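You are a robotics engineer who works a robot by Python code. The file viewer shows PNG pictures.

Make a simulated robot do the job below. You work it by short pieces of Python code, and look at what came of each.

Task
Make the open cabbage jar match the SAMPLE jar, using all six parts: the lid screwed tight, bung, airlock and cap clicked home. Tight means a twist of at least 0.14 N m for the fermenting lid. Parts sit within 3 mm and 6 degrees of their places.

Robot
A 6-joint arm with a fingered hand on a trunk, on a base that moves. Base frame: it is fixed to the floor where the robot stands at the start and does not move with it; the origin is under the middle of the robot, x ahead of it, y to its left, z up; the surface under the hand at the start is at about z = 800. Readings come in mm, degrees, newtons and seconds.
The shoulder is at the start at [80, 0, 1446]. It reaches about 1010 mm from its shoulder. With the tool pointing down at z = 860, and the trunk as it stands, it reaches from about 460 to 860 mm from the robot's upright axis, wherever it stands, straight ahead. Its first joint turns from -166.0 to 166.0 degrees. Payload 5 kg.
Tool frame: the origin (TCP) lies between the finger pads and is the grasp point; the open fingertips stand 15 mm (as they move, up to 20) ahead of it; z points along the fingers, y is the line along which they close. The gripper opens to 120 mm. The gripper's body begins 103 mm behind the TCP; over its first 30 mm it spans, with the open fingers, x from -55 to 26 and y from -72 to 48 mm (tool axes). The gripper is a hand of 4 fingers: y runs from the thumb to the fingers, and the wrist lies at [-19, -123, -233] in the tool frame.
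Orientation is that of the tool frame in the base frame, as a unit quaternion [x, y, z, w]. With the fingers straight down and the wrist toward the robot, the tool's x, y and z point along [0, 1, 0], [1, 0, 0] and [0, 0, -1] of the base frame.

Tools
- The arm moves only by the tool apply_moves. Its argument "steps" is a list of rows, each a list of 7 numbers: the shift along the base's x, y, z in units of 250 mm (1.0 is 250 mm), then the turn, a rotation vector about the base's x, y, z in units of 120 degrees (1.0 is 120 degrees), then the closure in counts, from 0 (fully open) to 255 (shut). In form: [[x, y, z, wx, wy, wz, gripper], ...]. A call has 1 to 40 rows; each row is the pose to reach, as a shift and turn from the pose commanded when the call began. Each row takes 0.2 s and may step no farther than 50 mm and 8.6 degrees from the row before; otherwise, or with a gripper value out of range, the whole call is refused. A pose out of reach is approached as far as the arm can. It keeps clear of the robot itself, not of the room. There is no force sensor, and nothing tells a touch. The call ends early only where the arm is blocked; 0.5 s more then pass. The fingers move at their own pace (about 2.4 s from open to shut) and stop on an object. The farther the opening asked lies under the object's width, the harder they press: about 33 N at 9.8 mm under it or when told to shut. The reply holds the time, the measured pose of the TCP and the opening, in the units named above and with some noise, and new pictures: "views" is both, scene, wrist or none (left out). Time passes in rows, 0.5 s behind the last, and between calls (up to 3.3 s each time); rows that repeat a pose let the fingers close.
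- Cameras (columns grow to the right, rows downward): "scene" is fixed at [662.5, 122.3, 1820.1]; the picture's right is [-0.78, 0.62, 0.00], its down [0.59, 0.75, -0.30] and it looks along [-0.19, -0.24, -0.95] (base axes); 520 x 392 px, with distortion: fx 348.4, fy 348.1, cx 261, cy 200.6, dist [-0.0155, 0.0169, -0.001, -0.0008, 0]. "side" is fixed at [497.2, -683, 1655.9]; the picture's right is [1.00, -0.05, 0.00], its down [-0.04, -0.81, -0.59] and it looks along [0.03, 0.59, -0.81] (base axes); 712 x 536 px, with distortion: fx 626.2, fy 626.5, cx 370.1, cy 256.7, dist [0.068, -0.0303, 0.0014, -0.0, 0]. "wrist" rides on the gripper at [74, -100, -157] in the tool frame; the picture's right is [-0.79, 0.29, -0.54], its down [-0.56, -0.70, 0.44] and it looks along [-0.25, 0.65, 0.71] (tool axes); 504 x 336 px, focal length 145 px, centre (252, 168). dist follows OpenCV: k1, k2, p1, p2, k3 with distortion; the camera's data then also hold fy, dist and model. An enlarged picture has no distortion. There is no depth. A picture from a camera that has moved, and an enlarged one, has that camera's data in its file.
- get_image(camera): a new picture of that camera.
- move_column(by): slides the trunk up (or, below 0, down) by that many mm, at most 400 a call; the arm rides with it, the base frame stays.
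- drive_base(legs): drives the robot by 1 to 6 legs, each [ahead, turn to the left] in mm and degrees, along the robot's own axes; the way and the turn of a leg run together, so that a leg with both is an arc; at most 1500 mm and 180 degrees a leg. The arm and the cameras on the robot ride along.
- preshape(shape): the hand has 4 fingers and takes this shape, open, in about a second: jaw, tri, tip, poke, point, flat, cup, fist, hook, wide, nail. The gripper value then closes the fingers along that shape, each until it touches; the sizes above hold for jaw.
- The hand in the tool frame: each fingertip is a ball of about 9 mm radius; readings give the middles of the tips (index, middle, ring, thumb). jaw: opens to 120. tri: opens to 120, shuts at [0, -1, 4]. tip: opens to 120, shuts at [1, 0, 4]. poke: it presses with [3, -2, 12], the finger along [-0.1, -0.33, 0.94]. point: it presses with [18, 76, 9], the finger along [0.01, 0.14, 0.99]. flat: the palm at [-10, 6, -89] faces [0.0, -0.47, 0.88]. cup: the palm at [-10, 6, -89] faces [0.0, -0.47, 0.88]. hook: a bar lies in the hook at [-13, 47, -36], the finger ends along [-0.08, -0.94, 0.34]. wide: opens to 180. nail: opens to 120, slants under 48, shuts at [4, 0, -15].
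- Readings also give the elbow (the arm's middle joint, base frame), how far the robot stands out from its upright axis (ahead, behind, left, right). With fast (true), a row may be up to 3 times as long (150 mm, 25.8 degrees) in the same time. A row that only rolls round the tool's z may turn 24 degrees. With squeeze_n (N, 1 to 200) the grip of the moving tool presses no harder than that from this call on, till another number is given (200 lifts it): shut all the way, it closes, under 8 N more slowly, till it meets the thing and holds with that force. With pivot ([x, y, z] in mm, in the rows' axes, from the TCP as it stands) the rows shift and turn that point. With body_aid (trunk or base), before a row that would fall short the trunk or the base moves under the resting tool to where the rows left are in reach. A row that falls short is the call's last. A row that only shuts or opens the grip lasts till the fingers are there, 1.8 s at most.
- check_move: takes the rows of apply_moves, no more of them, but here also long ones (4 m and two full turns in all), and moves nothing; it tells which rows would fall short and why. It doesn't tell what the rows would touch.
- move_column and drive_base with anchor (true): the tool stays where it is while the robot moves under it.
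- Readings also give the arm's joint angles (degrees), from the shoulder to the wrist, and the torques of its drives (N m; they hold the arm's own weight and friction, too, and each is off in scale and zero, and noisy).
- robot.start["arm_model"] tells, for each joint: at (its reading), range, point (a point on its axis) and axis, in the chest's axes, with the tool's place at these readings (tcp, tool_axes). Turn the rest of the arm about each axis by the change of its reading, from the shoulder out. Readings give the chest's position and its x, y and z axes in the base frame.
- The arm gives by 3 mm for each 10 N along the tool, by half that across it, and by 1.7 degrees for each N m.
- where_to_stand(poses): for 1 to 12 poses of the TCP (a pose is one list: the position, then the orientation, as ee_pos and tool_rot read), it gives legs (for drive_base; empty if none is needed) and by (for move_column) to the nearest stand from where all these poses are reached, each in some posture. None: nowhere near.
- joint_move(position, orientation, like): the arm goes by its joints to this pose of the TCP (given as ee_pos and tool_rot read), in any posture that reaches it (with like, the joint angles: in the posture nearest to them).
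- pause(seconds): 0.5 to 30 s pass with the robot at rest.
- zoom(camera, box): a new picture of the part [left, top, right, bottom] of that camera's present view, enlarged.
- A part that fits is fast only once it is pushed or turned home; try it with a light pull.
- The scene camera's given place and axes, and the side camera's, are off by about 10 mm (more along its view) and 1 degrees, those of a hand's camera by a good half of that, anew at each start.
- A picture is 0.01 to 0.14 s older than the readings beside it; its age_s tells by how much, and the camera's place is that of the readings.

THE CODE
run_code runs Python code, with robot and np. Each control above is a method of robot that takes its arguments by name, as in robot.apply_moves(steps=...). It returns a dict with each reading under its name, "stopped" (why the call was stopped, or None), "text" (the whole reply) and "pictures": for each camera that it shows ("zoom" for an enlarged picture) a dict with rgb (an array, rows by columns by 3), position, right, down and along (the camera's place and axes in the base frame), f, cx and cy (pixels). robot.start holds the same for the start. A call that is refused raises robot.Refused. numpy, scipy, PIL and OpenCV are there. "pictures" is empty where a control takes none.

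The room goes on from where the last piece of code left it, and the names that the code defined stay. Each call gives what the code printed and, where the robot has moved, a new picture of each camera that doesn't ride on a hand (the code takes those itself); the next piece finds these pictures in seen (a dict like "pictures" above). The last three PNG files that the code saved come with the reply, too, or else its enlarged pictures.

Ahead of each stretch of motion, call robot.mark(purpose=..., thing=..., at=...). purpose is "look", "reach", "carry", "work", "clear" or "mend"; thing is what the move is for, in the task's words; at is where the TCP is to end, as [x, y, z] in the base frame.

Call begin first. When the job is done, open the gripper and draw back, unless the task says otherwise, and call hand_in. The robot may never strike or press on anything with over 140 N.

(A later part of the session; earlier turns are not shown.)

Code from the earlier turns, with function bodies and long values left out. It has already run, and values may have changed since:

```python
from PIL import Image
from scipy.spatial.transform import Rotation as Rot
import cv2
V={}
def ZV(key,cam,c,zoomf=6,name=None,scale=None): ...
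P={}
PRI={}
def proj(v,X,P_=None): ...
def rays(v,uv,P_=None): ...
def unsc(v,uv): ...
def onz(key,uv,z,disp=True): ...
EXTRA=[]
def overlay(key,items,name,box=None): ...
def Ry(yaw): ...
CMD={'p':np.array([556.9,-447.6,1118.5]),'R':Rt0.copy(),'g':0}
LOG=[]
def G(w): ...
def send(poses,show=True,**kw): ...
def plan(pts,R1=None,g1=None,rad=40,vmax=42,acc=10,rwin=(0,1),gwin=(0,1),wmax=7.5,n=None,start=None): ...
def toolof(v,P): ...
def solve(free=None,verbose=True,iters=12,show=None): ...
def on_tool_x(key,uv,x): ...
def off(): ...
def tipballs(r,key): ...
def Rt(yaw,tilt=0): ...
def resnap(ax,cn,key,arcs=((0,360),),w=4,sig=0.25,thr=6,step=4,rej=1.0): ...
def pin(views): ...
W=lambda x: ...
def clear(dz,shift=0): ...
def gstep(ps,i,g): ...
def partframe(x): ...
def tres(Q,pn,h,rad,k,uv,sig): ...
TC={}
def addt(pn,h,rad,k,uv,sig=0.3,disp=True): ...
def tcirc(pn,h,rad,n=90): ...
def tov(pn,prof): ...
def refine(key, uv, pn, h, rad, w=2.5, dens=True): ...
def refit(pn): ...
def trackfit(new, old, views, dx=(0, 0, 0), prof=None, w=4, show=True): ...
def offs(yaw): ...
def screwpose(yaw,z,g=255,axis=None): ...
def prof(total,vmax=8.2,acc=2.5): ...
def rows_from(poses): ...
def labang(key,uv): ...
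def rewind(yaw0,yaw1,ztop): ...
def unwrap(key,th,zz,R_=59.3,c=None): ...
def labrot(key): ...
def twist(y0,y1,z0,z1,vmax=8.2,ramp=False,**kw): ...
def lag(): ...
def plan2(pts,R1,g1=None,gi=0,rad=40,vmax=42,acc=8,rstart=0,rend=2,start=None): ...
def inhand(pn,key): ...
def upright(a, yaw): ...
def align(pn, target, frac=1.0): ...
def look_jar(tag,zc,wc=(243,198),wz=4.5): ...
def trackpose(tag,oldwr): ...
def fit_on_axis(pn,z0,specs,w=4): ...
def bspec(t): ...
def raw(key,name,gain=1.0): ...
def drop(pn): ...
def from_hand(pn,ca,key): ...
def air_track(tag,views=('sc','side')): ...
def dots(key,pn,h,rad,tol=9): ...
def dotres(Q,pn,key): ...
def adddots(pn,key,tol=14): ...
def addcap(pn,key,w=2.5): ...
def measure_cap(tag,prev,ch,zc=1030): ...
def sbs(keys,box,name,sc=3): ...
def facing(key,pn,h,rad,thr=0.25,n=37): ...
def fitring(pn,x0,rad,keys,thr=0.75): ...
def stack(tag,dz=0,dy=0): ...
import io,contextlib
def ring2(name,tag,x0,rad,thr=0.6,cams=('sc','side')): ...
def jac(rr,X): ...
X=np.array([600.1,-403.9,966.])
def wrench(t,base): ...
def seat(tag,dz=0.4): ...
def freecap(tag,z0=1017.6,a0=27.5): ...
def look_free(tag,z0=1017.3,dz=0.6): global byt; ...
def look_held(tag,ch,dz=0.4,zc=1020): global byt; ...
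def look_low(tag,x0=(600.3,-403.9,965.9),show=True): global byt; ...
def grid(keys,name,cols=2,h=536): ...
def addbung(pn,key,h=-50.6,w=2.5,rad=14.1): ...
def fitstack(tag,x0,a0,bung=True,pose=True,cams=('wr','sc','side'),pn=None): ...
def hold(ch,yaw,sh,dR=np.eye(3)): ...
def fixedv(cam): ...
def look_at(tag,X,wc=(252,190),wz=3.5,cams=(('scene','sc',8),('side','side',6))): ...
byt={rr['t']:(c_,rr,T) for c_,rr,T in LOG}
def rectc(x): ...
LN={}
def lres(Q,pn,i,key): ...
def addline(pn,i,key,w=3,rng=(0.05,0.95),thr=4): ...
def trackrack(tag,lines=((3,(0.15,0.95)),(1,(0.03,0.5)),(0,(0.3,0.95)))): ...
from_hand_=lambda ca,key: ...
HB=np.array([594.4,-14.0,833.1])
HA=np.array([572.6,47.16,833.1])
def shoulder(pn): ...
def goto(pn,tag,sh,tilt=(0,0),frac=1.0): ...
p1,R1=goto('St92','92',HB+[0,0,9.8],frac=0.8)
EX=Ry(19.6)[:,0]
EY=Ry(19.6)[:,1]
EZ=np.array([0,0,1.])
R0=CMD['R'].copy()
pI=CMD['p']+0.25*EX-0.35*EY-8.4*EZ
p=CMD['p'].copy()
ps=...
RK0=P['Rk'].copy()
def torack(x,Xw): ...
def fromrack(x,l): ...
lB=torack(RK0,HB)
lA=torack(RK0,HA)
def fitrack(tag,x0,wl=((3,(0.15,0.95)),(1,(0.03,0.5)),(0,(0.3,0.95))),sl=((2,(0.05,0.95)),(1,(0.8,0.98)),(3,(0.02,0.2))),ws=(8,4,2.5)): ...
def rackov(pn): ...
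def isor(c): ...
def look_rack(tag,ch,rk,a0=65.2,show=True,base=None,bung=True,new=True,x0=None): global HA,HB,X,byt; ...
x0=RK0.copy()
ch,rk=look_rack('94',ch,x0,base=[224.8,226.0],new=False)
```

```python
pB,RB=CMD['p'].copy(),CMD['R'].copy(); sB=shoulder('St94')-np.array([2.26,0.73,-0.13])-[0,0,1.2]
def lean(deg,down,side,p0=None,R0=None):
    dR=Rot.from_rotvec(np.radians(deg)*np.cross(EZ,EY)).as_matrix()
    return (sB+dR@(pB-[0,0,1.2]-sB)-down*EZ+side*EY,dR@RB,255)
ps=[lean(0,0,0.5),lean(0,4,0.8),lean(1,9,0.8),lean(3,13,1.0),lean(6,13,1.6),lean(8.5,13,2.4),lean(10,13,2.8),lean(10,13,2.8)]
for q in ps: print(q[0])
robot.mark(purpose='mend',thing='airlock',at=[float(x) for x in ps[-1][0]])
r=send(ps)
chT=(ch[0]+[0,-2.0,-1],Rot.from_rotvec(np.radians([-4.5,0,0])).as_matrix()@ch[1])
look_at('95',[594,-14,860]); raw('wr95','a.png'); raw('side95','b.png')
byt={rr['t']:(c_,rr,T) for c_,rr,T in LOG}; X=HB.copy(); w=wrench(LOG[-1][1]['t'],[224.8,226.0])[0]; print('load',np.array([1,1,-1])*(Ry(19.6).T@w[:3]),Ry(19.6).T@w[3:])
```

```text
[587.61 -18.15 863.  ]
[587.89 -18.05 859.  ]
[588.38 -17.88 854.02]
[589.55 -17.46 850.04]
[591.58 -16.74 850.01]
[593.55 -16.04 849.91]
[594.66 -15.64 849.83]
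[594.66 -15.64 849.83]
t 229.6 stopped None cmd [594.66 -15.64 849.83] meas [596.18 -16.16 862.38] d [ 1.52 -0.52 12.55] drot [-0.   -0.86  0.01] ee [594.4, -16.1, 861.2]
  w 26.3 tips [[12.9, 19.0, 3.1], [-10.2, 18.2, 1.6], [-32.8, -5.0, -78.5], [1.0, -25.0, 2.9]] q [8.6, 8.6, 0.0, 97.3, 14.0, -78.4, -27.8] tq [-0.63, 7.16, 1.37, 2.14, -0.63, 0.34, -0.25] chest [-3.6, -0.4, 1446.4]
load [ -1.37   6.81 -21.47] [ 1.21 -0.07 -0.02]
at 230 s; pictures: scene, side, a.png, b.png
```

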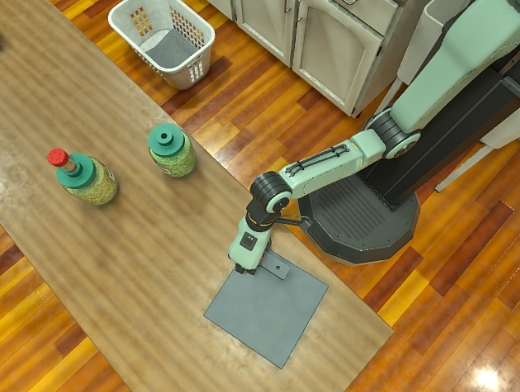

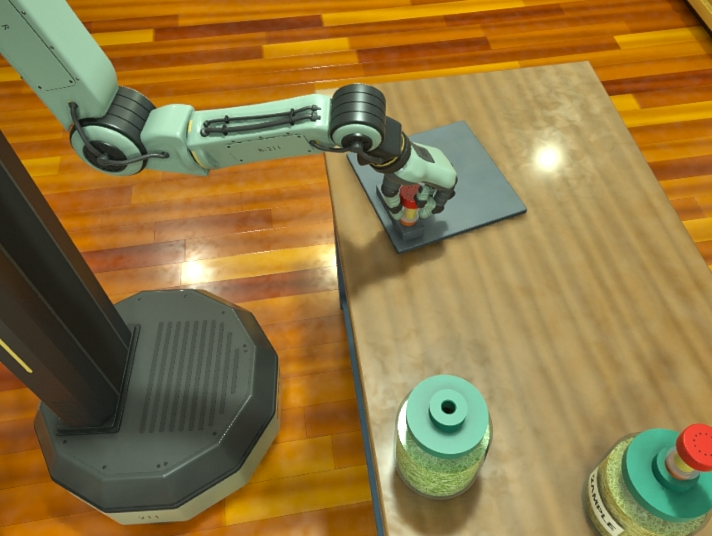

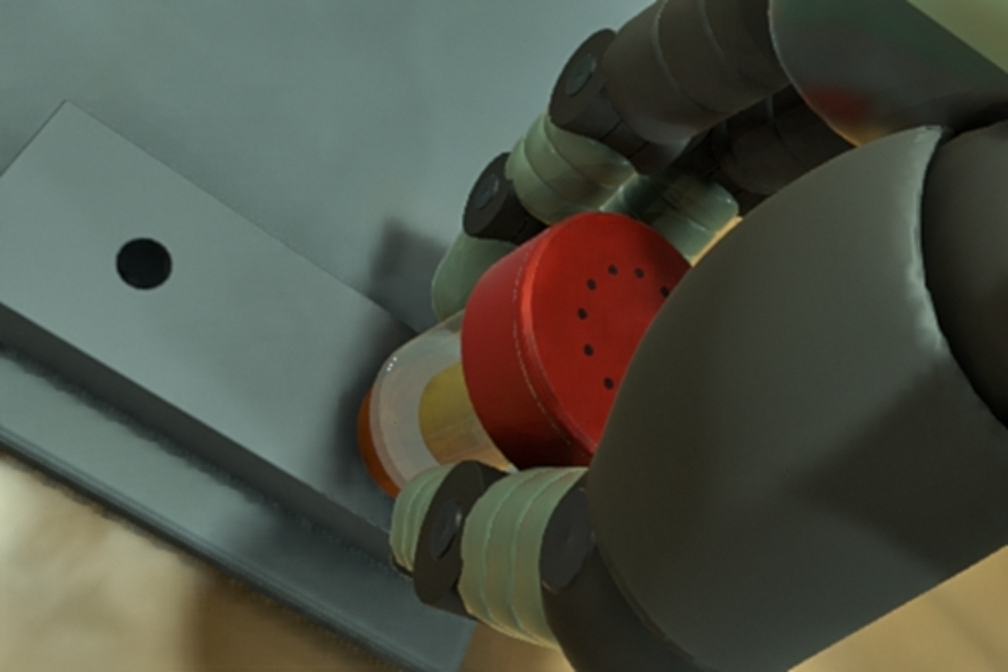

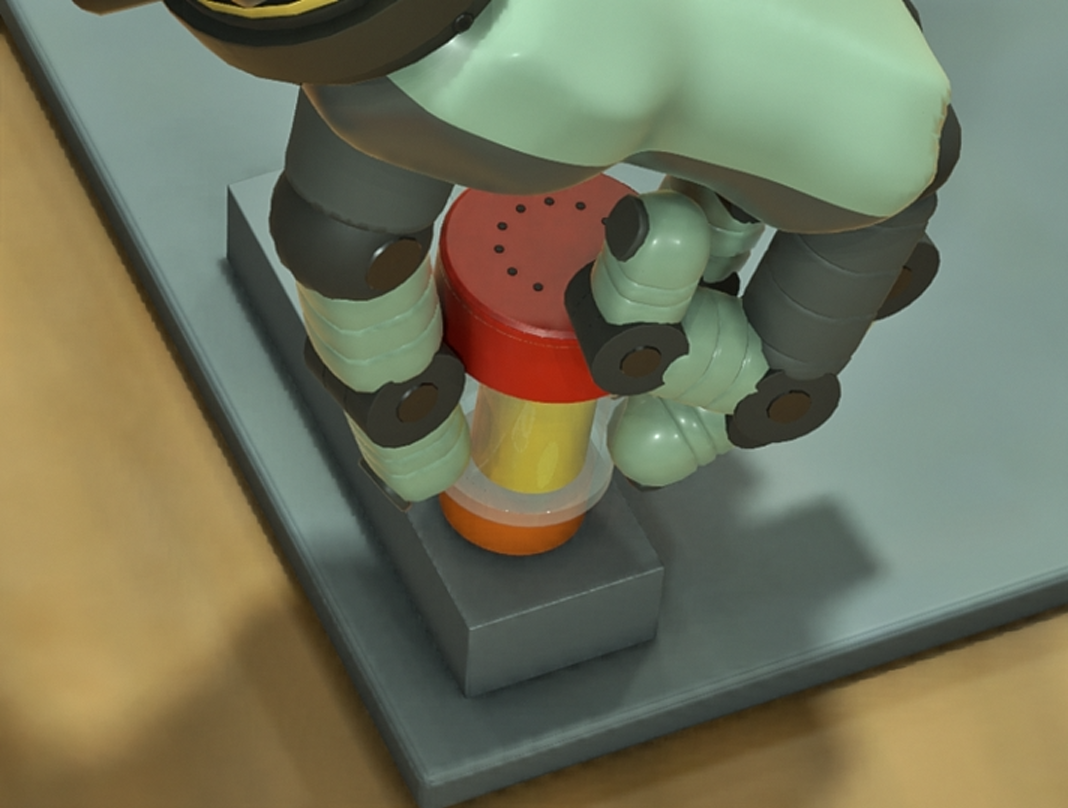

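```python
a=Rot.from_rotvec(np.radians(6.3)*np.cross(EZ,EY)).apply([0,0,1.]); s0=HB+[0,0,1.6]
x0=[*(s0+50.6*a),np.degrees(-a[1]),np.degrees(a[0])]
ch95,rk=look_rack('95',ch,rk,new=False,x0=x0,bung=False)
P['St95b']=P['St95'].copy()
fitstack('95',P['St95'],P['St95.a'][0],cams=('wr','side'),pn='St95b')
for k,nm in (('wr95','a.png'),('side95','b.png')): overlay(k,tov('St95',[(0,21.15),(-50.6,14.1),(-39,17.23)]),nm)
```

```text
rack moved [-2.97 -0.96  0.   -0.65] hole moved [-3.34 -1.09  0.  ] [28, 28, 30] 72 [25, 30, 16] pose [-0.32  0.83 -0.31 -0.01  0.01  0.03]
cost 4.8 its 1 worst [(1.7, ('ex', 784)), (1.4, ('ex', 790)), (1.3, ('pri', 'pose95')), (1.0, ('ex', 785)), (0.9, ('ex', 791)), (0.8, ('ex', 789))]
St95 [594.77 -14.12 884.78  -0.87   4.18] +- [0.12 0.22 0.23 0.31 0.34]
St95.a [64.66] +- [0.16]
dots {'wr': 6, 'side': 7} bung pts {} in hand [  1.3   -3.02 -22.88] [-1.04 -1.73] shoulder [591.09 -14.89 834.32] tool-cmd [ 1.21  0.34 11.9 ]
shoulder-hole (tool x,y, up) [0.18 0.09 1.22] lean (tool x,y) [-0.58  4.23]
cost 7.1 its 1 worst [(1.6, ('ex', 784)), (1.5, ('ex', 794)), (1.4, ('ex', 790)), (1.3, ('pri', 'pose95')), (1.3, ('ex', 796)), (1.0, ('ex', 785))]
St95b [594.76 -14.14 884.78  -0.94   4.23] +- [0.05 0.06 0.05 0.14 0.12]
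St95b.a [64.65] +- [0.16]
dots {'wr': 6, 'side': 7} bung pts {'wr': 35, 'side': 63} in hand [  1.28  -3.03 -22.85] [-1.01 -1.65] shoulder [591.02 -14.97 834.32] tool-cmd [ 1.19  0.33 11.92]
at 230 s; pictures: a.png, b.png
```

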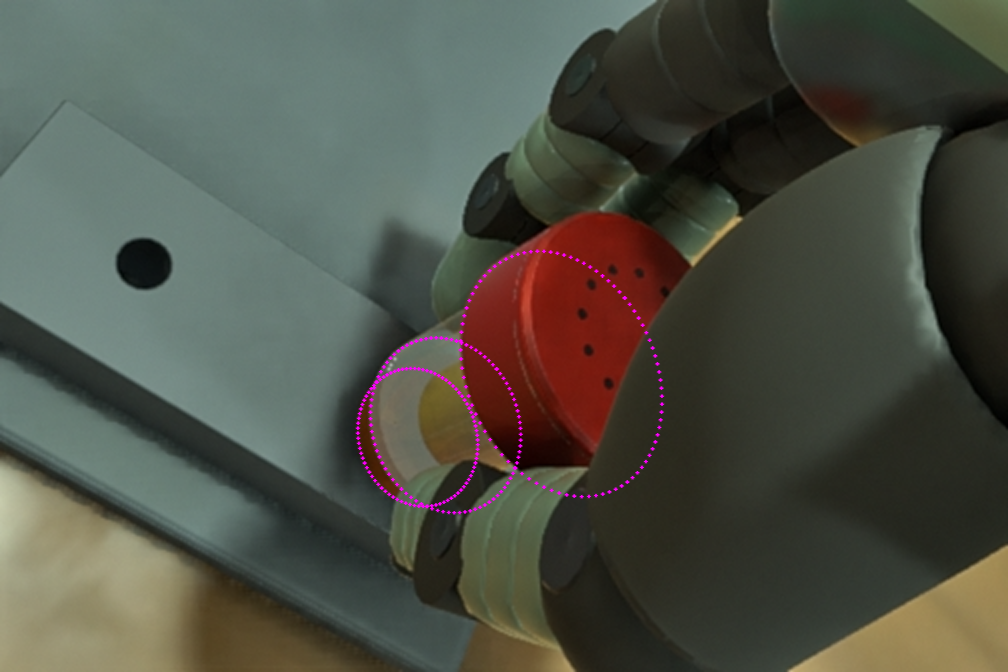

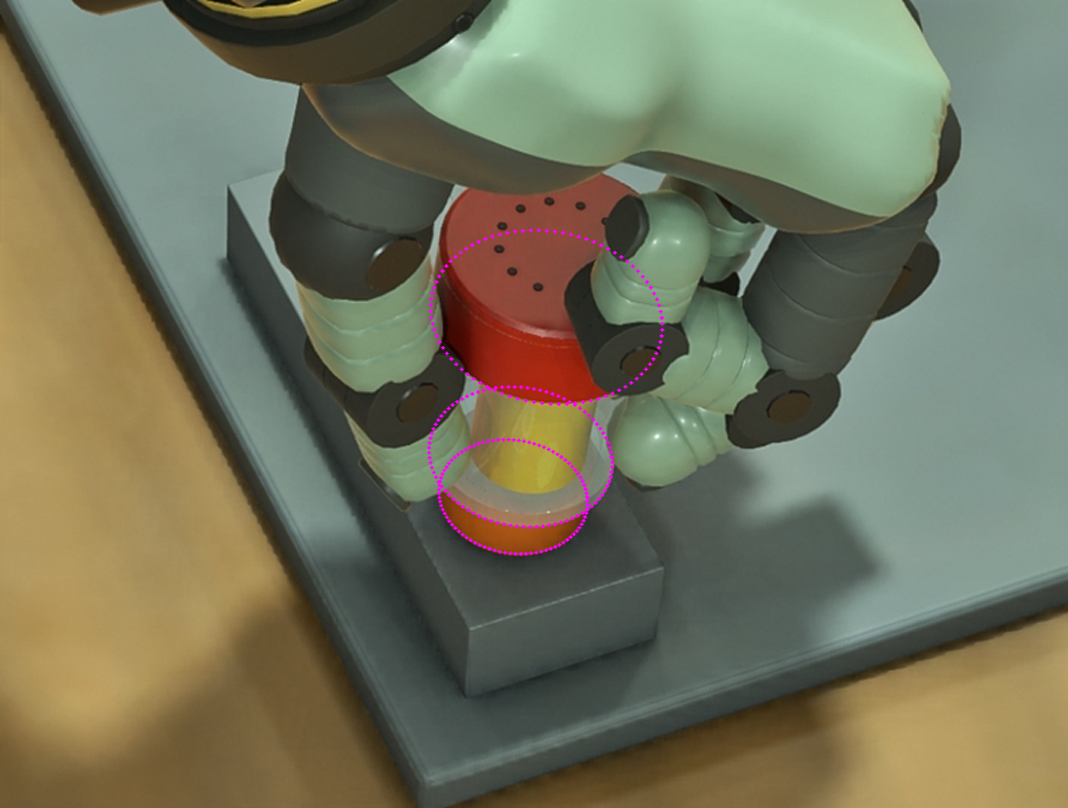

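```python
def on_tx(key,uv,x):
    v=V[key]; o,d=rays(v,unsc(v,[uv])); R,t=toolof(v,P); o=R.T@(o-t); d=(d@R)[0]; return o+d*((x-o[0])/d[0])
for x in (9.5,11.5):
    print(x,'thumb DIP side',on_tx('side93',(398,392),-x),'wrist',on_tx('wr93',(447,522),x),'| thumb PIP',on_tx('side93',(340,272),-x-1),on_tx('wr93',(567,523),x+1))
    print('  index DIP',on_tx('wr93',(496,182),11+x),'PIP',on_tx('wr93',(588,75),11+x),' ring DIP',on_tx('side93',(585,346),-33-x),'ring PIP',on_tx('side93',(750,372),-35-x))
raw('side28','a.png'); raw('wr28','b.png')
ZV('side95t','side',proj(fixedv('side'),np.array([580,-45,820.]))[0],8,'c.png')
print(LOG[31][1]['fingertips'],LOG[31][1]['grip_width'], V['side28']['tool'][1])
```

```text
9.5 thumb DIP side [ -9.5  -31.77 -21.52] wrist [  9.5  -34.05 -15.51] | thumb PIP [-10.5  -42.21 -60.78] [ 10.5  -42.43 -51.16]
  index DIP [20.5  35.74 -8.02] PIP [ 20.5   49.03 -33.27]  ring DIP [-42.5  -10.78 -59.87] ring PIP [-44.5   19.95 -39.16]
11.5 thumb DIP side [-11.5  -32.6  -24.19] wrist [ 11.5  -36.03 -19.91] | thumb PIP [-12.5  -43.   -63.32] [ 12.5  -44.18 -54.47]
  index DIP [ 22.5   30.62 -13.66] PIP [ 22.5   43.39 -37.92]  ring DIP [-44.5  -11.72 -62.56] ring PIP [-46.5   18.89 -41.93]
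[[10.8, 19.0, 5.4], [-11.8, 19.7, 4.3], [-32.5, -4.7, -77.9], [0.1, -20.0, 2.7]] 23.2 [593.26 -14.41 852.27]
at 230 s; pictures: a.png, b.png, c.png
```

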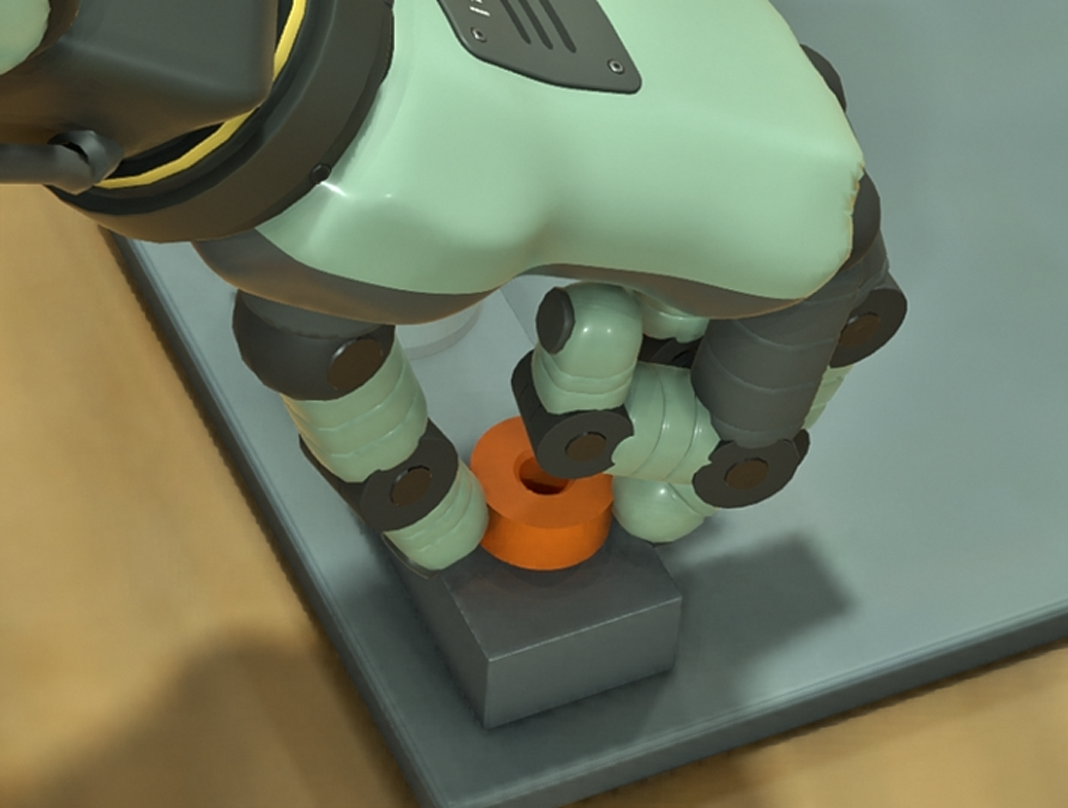

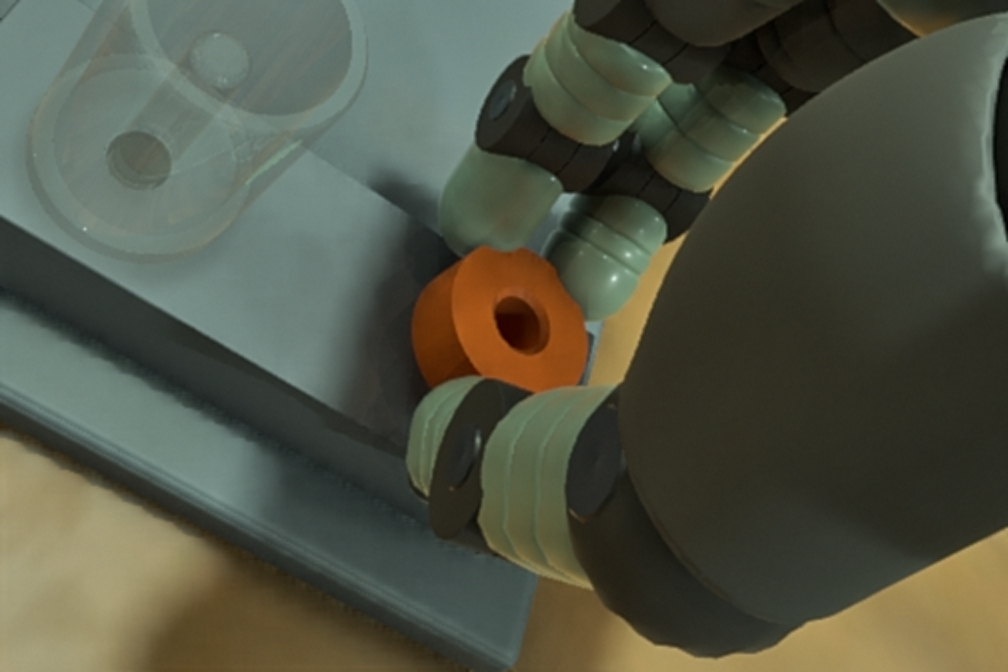

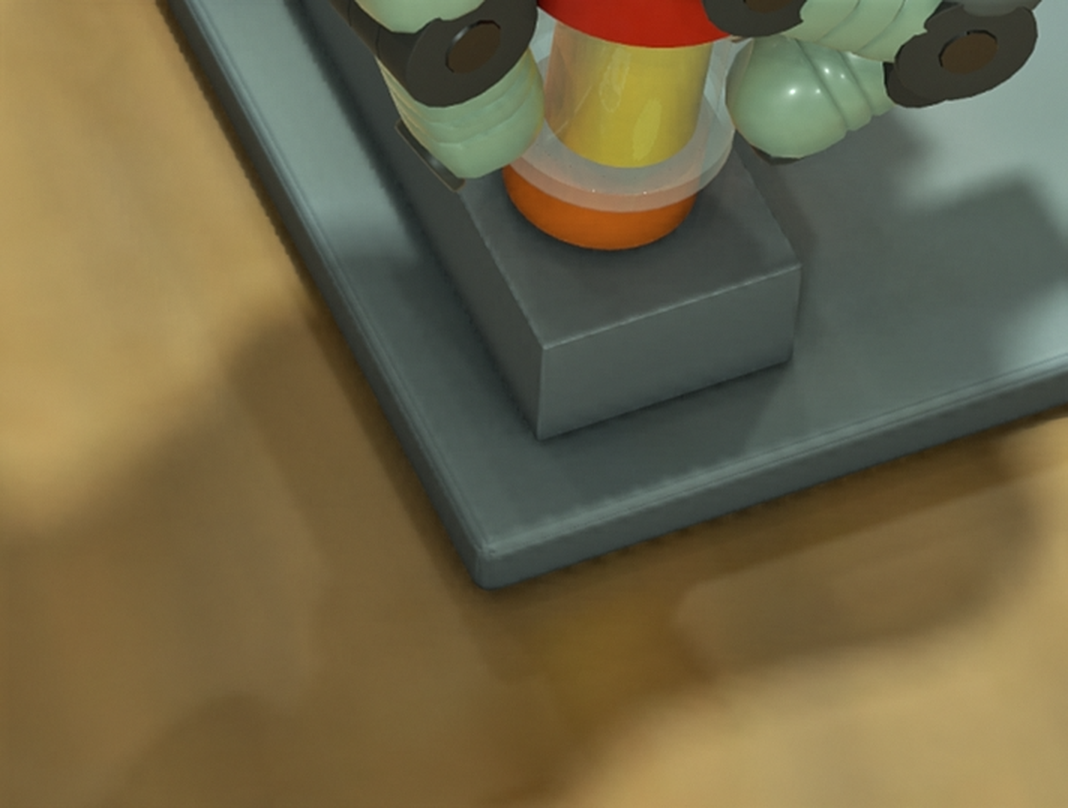

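```python
k='side95t'
for nm,uv,z in (('r4 top',(543,346),833.05),('r3 top',(800,264),833.05)):
    print(nm,torack(rk,onz(k,[uv],z)))
# height of the rack from its near vertical edge
r4=fromrack(rk,[-19.71,-59.6,0]); o,d=rays(V[k],unsc(V[k],[[538,440]])); d=d[0]; s=((r4[:2]-o[:2])@d[:2])/(d[:2]@d[:2]); zt=(o+s*d)[2]; print('tray top',zt)
for nm,uv in (('tray corner top',(484,555)),('near edge',(800,450)),('near edge2',(1060,362)),('left edge',(330,270)),('left2',(200,30))):
    print(nm,torack(rk,onz(k,[uv],zt-0.7)))
print('corner bottom',torack(rk,onz(k,[(486,590)],800.5)))
for nm,uv in (('corner',(232,33)),('e1',(100,237)),('e2',(500,194))):
    print('scene',nm,torack(RK0,onz('scR1',np.array([uv])*1040/712.,zt-1.5)))
# nails as seen now
print('thumb nail',on_tx(k,(462,190),-4),'middle nail',on_tx(k,(790,163),-15))
```

```text
r4 top [-19.51 -59.67   0.04]
r3 top [ 19.87 -59.58   0.04]
tray top 811.4448049739945
tray corner top [-34.18 -75.12 -22.27]
near edge [ 14.71 -74.63 -22.27]
near edge2 [ 55.81 -73.96 -22.27]
left edge [-34.78 -19.96 -22.27]
left2 [-35.37  28.99 -22.27]
corner bottom [-33.03 -74.08 -32.51]
scene corner [-34.28 -73.16 -23.06]
scene e1 [ 28.98 -73.64 -23.06]
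scene e2 [-35.13   8.71 -23.06]
thumb nail [ -4.   -27.95  15.66] middle nail [-15.    17.33  13.61]
at 230 s; pictures: none, as the robot has not moved
```

```python
stand=fromrack(rk,[3.5,-12,0.05]); print(stand,HB)
dS=stand-HB; dS[2]=0
p0,_,_=lean(0,0,1.6)
ps=[lean(8.5,11,2.4),lean(5.5,7,1.8),lean(2.5,3,1.6),lean(0.5,-1,1.6)]
ps+=plan([p0+[0,0,13.5],p0+dS+[0,0,13.5],p0+dS+[0,0,10.5]],rad=4,vmax=9,acc=4,start=(p0+[0,0,1.5],RB,255))
for q in ps: print(q[0])
robot.mark(purpose='mend',thing='bung',at=[float(x) for x in ps[-1][0]])
r=send(ps)
def isor(c): return c[0]>1.35*c[1]+5 and c[1]>1.5*c[2] and c[0]>40 and c[1]>14
ch,rk=look_rack('96',ch,rk,base=[224.8,226.0])
print('on rack',torack(rk,shoulder('St96')))
```

```text
[586.92   7.72 833.06] [591.06 -15.09 833.1 ]
[593.55 -16.04 851.91]
[591.52 -16.76 856.02]
[589.87 -17.35 860.04]
[588.89 -17.7  864.01]
[588.65 -17.79 866.06]
[588.65 -17.79 870.74]
[588.07 -14.61 876.46]
[586.65  -6.79 876.5 ]
[585.32   0.56 876.5 ]
[584.57   4.69 875.  ]
[584.51   5.03 873.5 ]
t 232.1 stopped None cmd [584.51   5.03 873.5 ] meas [585.35   4.35 872.46] d [ 0.84 -0.67 -1.04] drot [-0.12  0.09 -0.04] ee [585.8, 4.3, 874.1]
  w 27.9 tips [[10.9, 21.5, 3.8], [-12.6, 18.9, 3.3], [-32.8, -5.0, -78.5], [0.7, -22.8, 2.2]] q [8.7, 1.7, 0.0, 104.8, 18.6, -70.8, -28.8] tq [0.64, 13.5, 2.01, 11.52, 0.79, 1.05, -0.04] chest [-0.5, 0.0, 1445.5]
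rack moved [-3.45 -1.52  0.   -0.68] hole moved [-3.84 -1.65  0.  ] [30, 29, 30] 72 [26, 28, 30] pose [ 0.39  0.18  0.29 -0.    0.01  0.02]
cost 7.0 its 1 worst [(1.8, ('ex', 802)), (1.8, ('ex', 808)), (1.4, ('ex', 804)), (1.2, ('ex', 807)), (0.9, ('ex', 803)), (0.8, ('pri', 'pose96'))]
St96 [584.52   5.98 894.85  -0.38  -1.25] +- [0.06 0.18 0.2  0.15 0.13]
St96.a [63.47] +- [0.23]
dots {'wr': 5, 'side': 5} bung pts {'wr': 36, 'side': 63} in hand [  1.58   0.65 -21.78] [0.45 1.97] shoulder [585.62   5.64 844.26] tool-cmd [ 1.06 -0.49 -0.42]
shoulder-hole (tool x,y, up) [21.71  2.49 11.16] lean (tool x,y) [ 0.78 -1.04]
load (tool x,y, up) [ 0.23 -1.15  0.25] [-0.1  -0.06 -0.01]
on rack [  2.24 -13.18  11.25]
at 232 s; pictures: scene, side, a.png, b.png
```

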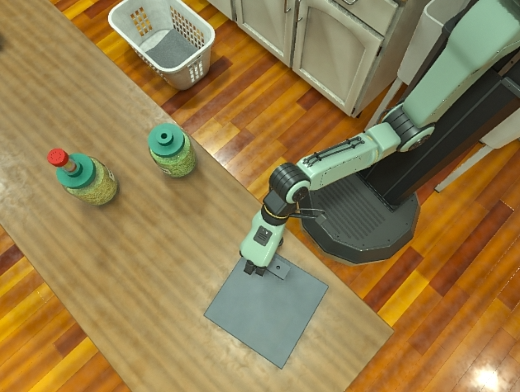

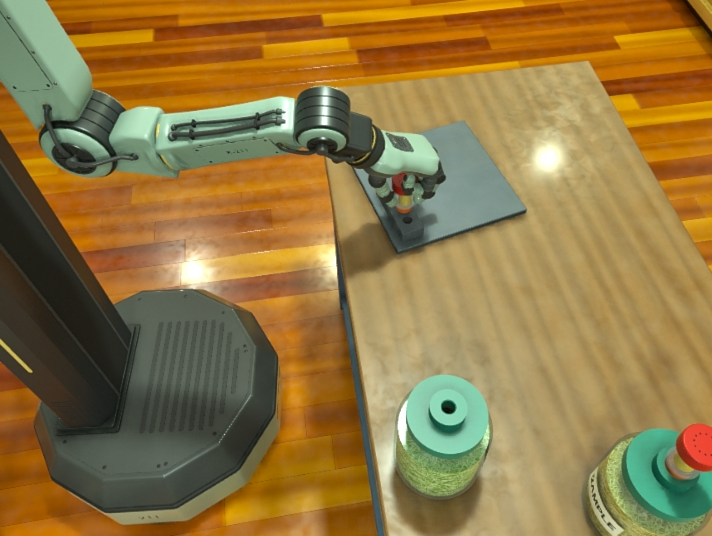

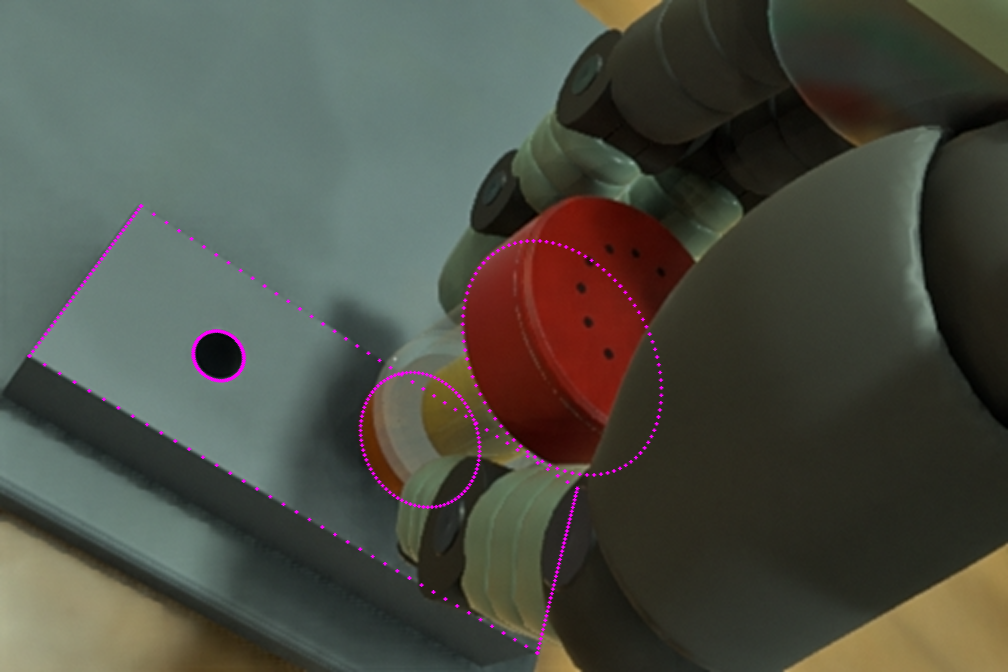

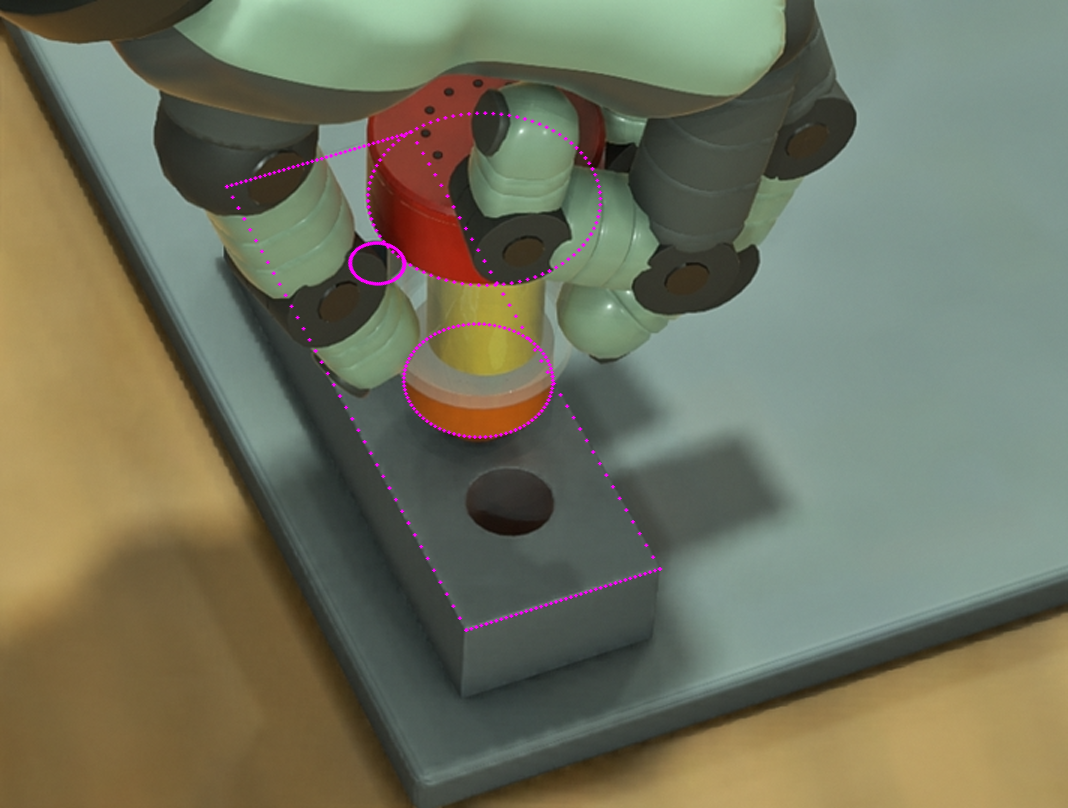

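```python
ZV('side96z','side',proj(fixedv('side'),shoulder('St96'))[0],16)
v=V['side96z']; im=np.asarray(v['rgb']).astype(float); Image.fromarray(cv2.resize(np.clip((im/255)**0.6*255,0,255).astype(np.uint8),None,fx=1.5,fy=1.5,interpolation=cv2.INTER_CUBIC)).save('a.png')
overlay('side96z',tov('St96',[(-50.6,14.1),(-50.6-8,7.64),(-50.6-10,7.64)]),'b.png')
```

```text
at 232 s; pictures: a.png, b.png
```

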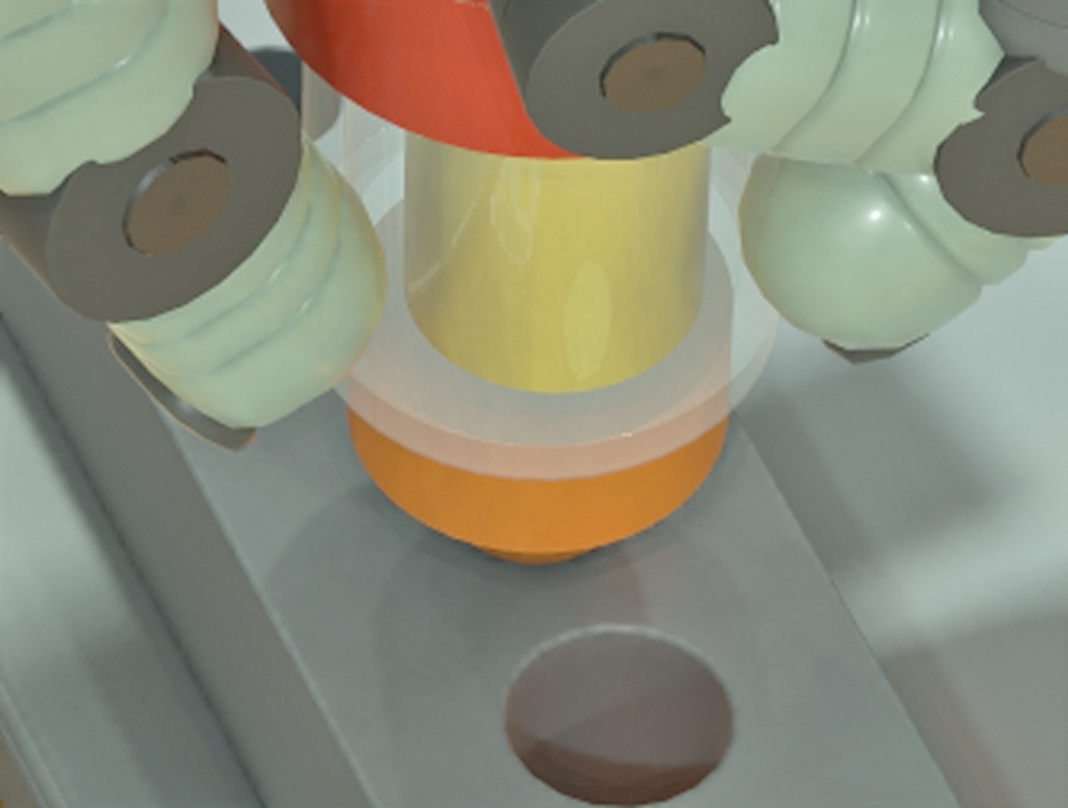

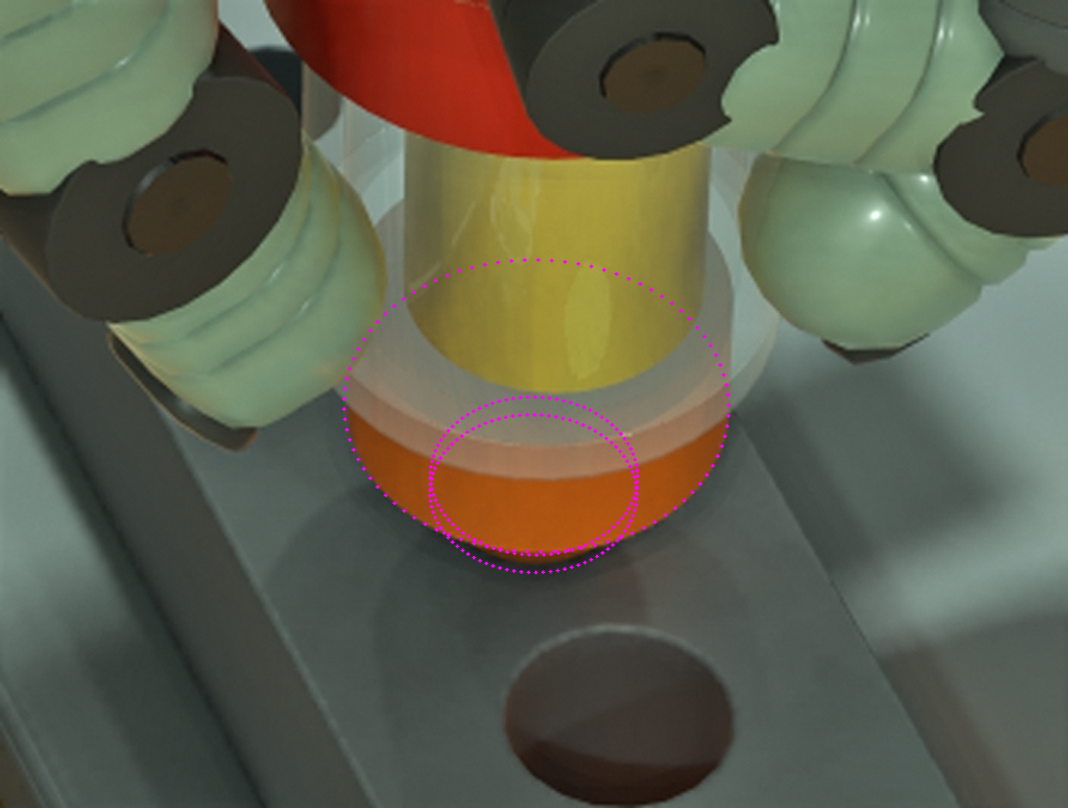

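```python
p1,R1=goto('St96','96',fromrack(rk,[3.6,-12.5,8.2]),frac=1.0)
p=CMD['p'].copy(); print(p1-p)
r=send([(np.r_[p1[:2],p[2]],R1,255),(np.r_[p1[:2],p[2]-0.8],R1,255),(p1,R1,255)])
ch,rk=look_rack('97',ch,rk,base=[224.8,226.0,232.1],a0=63.5)
print('on rack',torack(rk,shoulder('St97')))
```

```text
[ 1.69  0.89 -3.06]
t 233.1 stopped None cmd [586.2    5.91 870.43] meas [587.46   4.52 873.  ] d [ 1.26 -1.4   2.56] drot [-0.27 -0.14 -0.02] ee [586.8, 5.5, 872.7]
  w 27.4 tips [[12.3, 20.8, 4.3], [-12.6, 18.9, 3.3], [-32.8, -5.0, -78.5], [-0.2, -23.7, 3.3]] q [8.5, 2.6, 0.0, 103.9, 18.5, -71.8, -28.2] tq [-0.41, 11.29, 1.55, 10.04, 0.49, 0.66, -0.03] chest [-0.4, -0.0, 1445.2]
rack moved [-3.46 -1.54  0.   -0.66] hole moved [-3.84 -1.67  0.  ] [28, 30, 30] 72 [27, 27, 30] pose [-0.    1.02 -0.44 -0.    0.02  0.02]
cost 6.2 its 1 worst [(1.8, ('ex', 822)), (1.7, ('ex', 816)), (1.5, ('ex', 818)), (1.1, ('pri', 'pose97')), (1.0, ('ex', 817)), (0.7, ('ex', 825))]
St97 [586.84   6.68 894.78  -0.09   0.05] +- [0.06 0.18 0.2  0.15 0.13]
St97.a [64.22] +- [0.26]
dots {'wr': 5, 'side': 4} bung pts {'wr': 36, 'side': 63} in hand [  1.34   0.71 -22.03] [0.33 2.23] shoulder [586.8    6.6  844.18] tool-cmd [ 1.17 -0.37  2.29]
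shoulder-hole (tool x,y, up) [22.24  3.92 11.07] lean (tool x,y) [0.07 0.08]
load (tool x,y, up) [ 1.07 -0.24 -3.9 ] [ 0.02 -0.31  0.09]
on rack [  3.68 -12.64  11.16]
at 233 s; pictures: scene, side, a.png, b.png
```

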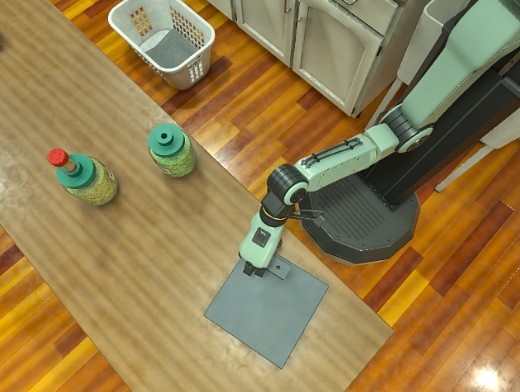

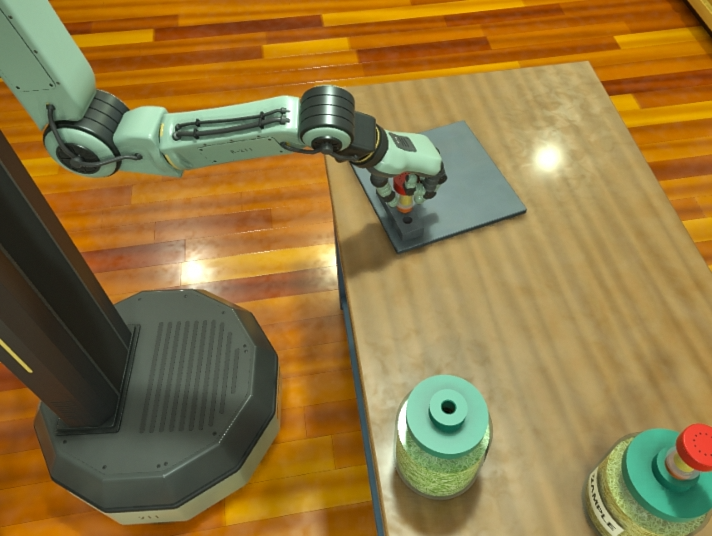

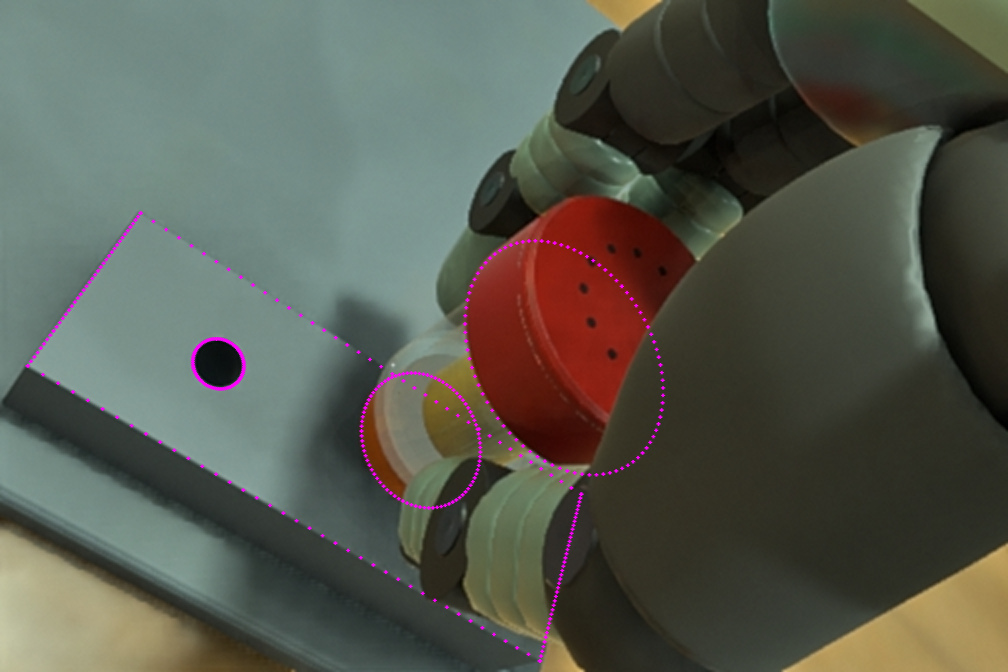

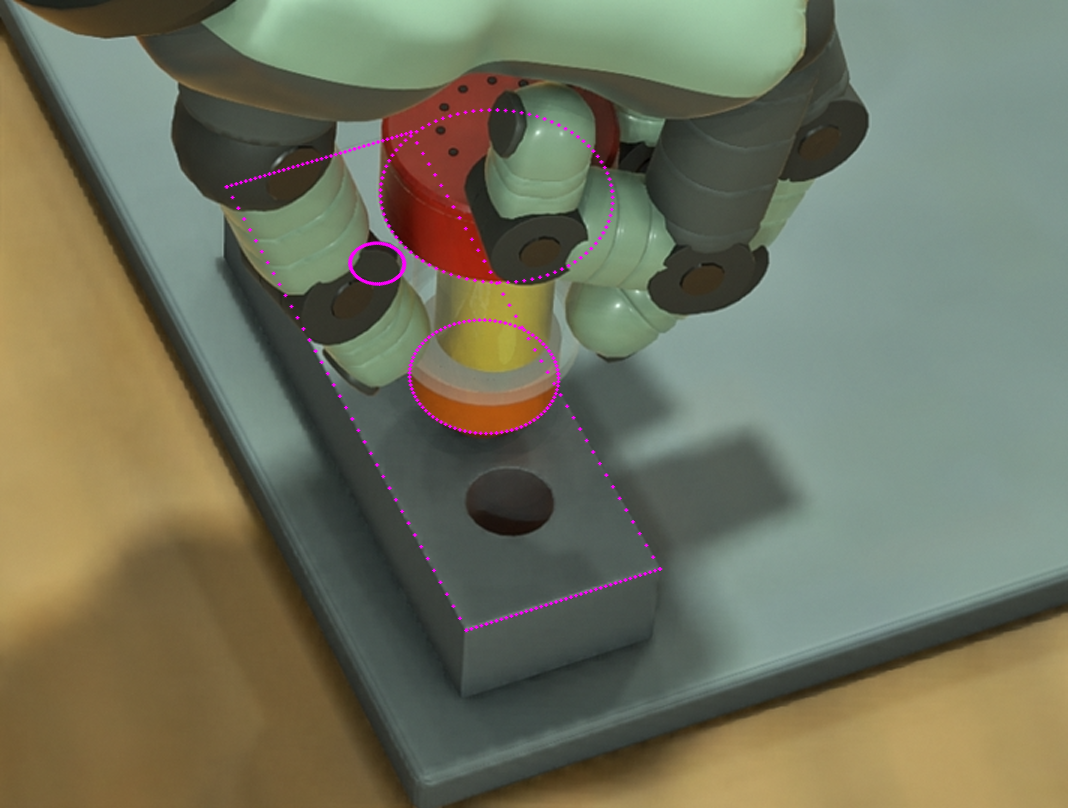

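```python
sh=shoulder('St97'); p,R=CMD['p'].copy(),CMD['R'].copy()
Rg=Rt(19.2,3.5)
tips=np.array([[10.8,19.3,4.9],[-11.5,19.5,4.6],[0.1,-20.0,2.9]])
ptcp=np.array([sh[0],sh[1],sh[2]+11.6-9.2])-Rg@np.array([1.5,0.9,4.0])
print('tips z',(tips@Rg.T+ptcp)[:,2],'airlock bottom',sh[2]+11.6,'now',toolof(V['wr97'],P)[1],'to',ptcp,np.degrees(Rot.from_matrix(Rg@R.T).as_rotvec()))
p1=ptcp-np.array([1.2,-0.3,-0.2])
robot.mark(purpose='mend',thing='bung',at=[float(x) for x in p1])
gO=G(44); pu=p+[0,0,1.8]
ps=[(pu,R,255),(pu,R,gO)]+plan([p1],Rg,acc=3,vmax=7,start=(pu,R,gO))
for q in ps: print(q[0],q[2])
r=send(ps)
Rr,tt=V['wr97']['tool']
look_at('98',[590,0,860],wc=(262,186),wz=3.0)
rk=P[fitrack('98',rk)].copy()
fitstack('98',P['St97'],64.2,cams=('wr','side'))
Rr,tt=toolof(V['wr98'],P); s=shoulder('St98'); print('head centre in tool',Rr.T@(s+[0,0,2.4]-tt),'tips z',(np.array(r['fingertips'])@Rr.T+tt)[:,2],'airlock bottom',s[2]+11.6)
for k,nm in (('wr98','a.png'),('side98','b.png')): overlay(k,tov('St98',[(0,21.15),(-50.6,14.1)]),nm)
```

```text
tips z [846.8  847.11 846.4 ] airlock bottom 855.7752181619255 now [587.37   5.54 872.73] to [586.21   4.8  850.51] [-0.1  -1.5  -0.43]
[586.2    5.91 872.23] 255
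[586.2    5.91 872.23] 161.5
[586.13   5.87 871.02] 161.5
[585.93   5.73 867.36] 161.5
[585.6    5.51 861.47] 161.5
[585.28   5.29 855.59] 161.5
[585.08   5.15 851.93] 161.5
[585.01   5.1  850.71] 161.5
t 235.8 stopped None cmd [585.01   5.1  850.71] meas [585.54   6.77 850.1 ] d [ 0.53  1.67 -0.61] drot [0.16 0.05 0.03] ee [584.7, 5.9, 850.7]
  w 43.9 tips [[11.9, 32.0, 4.1], [-12.4, 30.9, 4.6], [-33.2, -8.8, -66.2], [-0.1, -33.2, 4.7]] q [8.7, 1.1, 0.0, 101.5, 19.3, -66.8, -29.6] tq [0.12, 12.57, 1.56, 11.44, 0.72, 1.11, -0.01] chest [-0.3, 0.4, 1445.7]
rack moved [-3.61 -1.58  0.   -0.49] hole moved [-3.89 -1.68  0.  ] [30, 29, 30] 72 [21, 25, 30] pose [ 0.24 -1.48 -0.16 -0.01  0.02 -0.  ]
cost 6.4 its 1 worst [(2.1, ('ex', 830)), (1.5, ('pri', 'pose98')), (1.3, ('ex', 837)), (1.1, ('ex', 834)), (0.9, ('ex', 831)), (0.9, ('ex', 835))]
St98 [586.89   7.03 894.4   -0.16   0.22] +- [0.16 0.21 0.26 0.22 0.22]
St98.a [64.2] +- [20.]
dots {'wr': 0, 'side': 0} bung pts {'wr': 57, 'side': 57} in hand [  1.37   4.22 -44.37] [0.2  3.74] shoulder [586.7    6.89 843.8 ] tool-cmd [ 0.87  0.23 -0.86]
head centre in tool [1.19 1.07 3.72] tips z [847.73 847.11 915.32 843.14] airlock bottom 855.4047676603649
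at 236 s; pictures: scene, side, a.png, b.png
```

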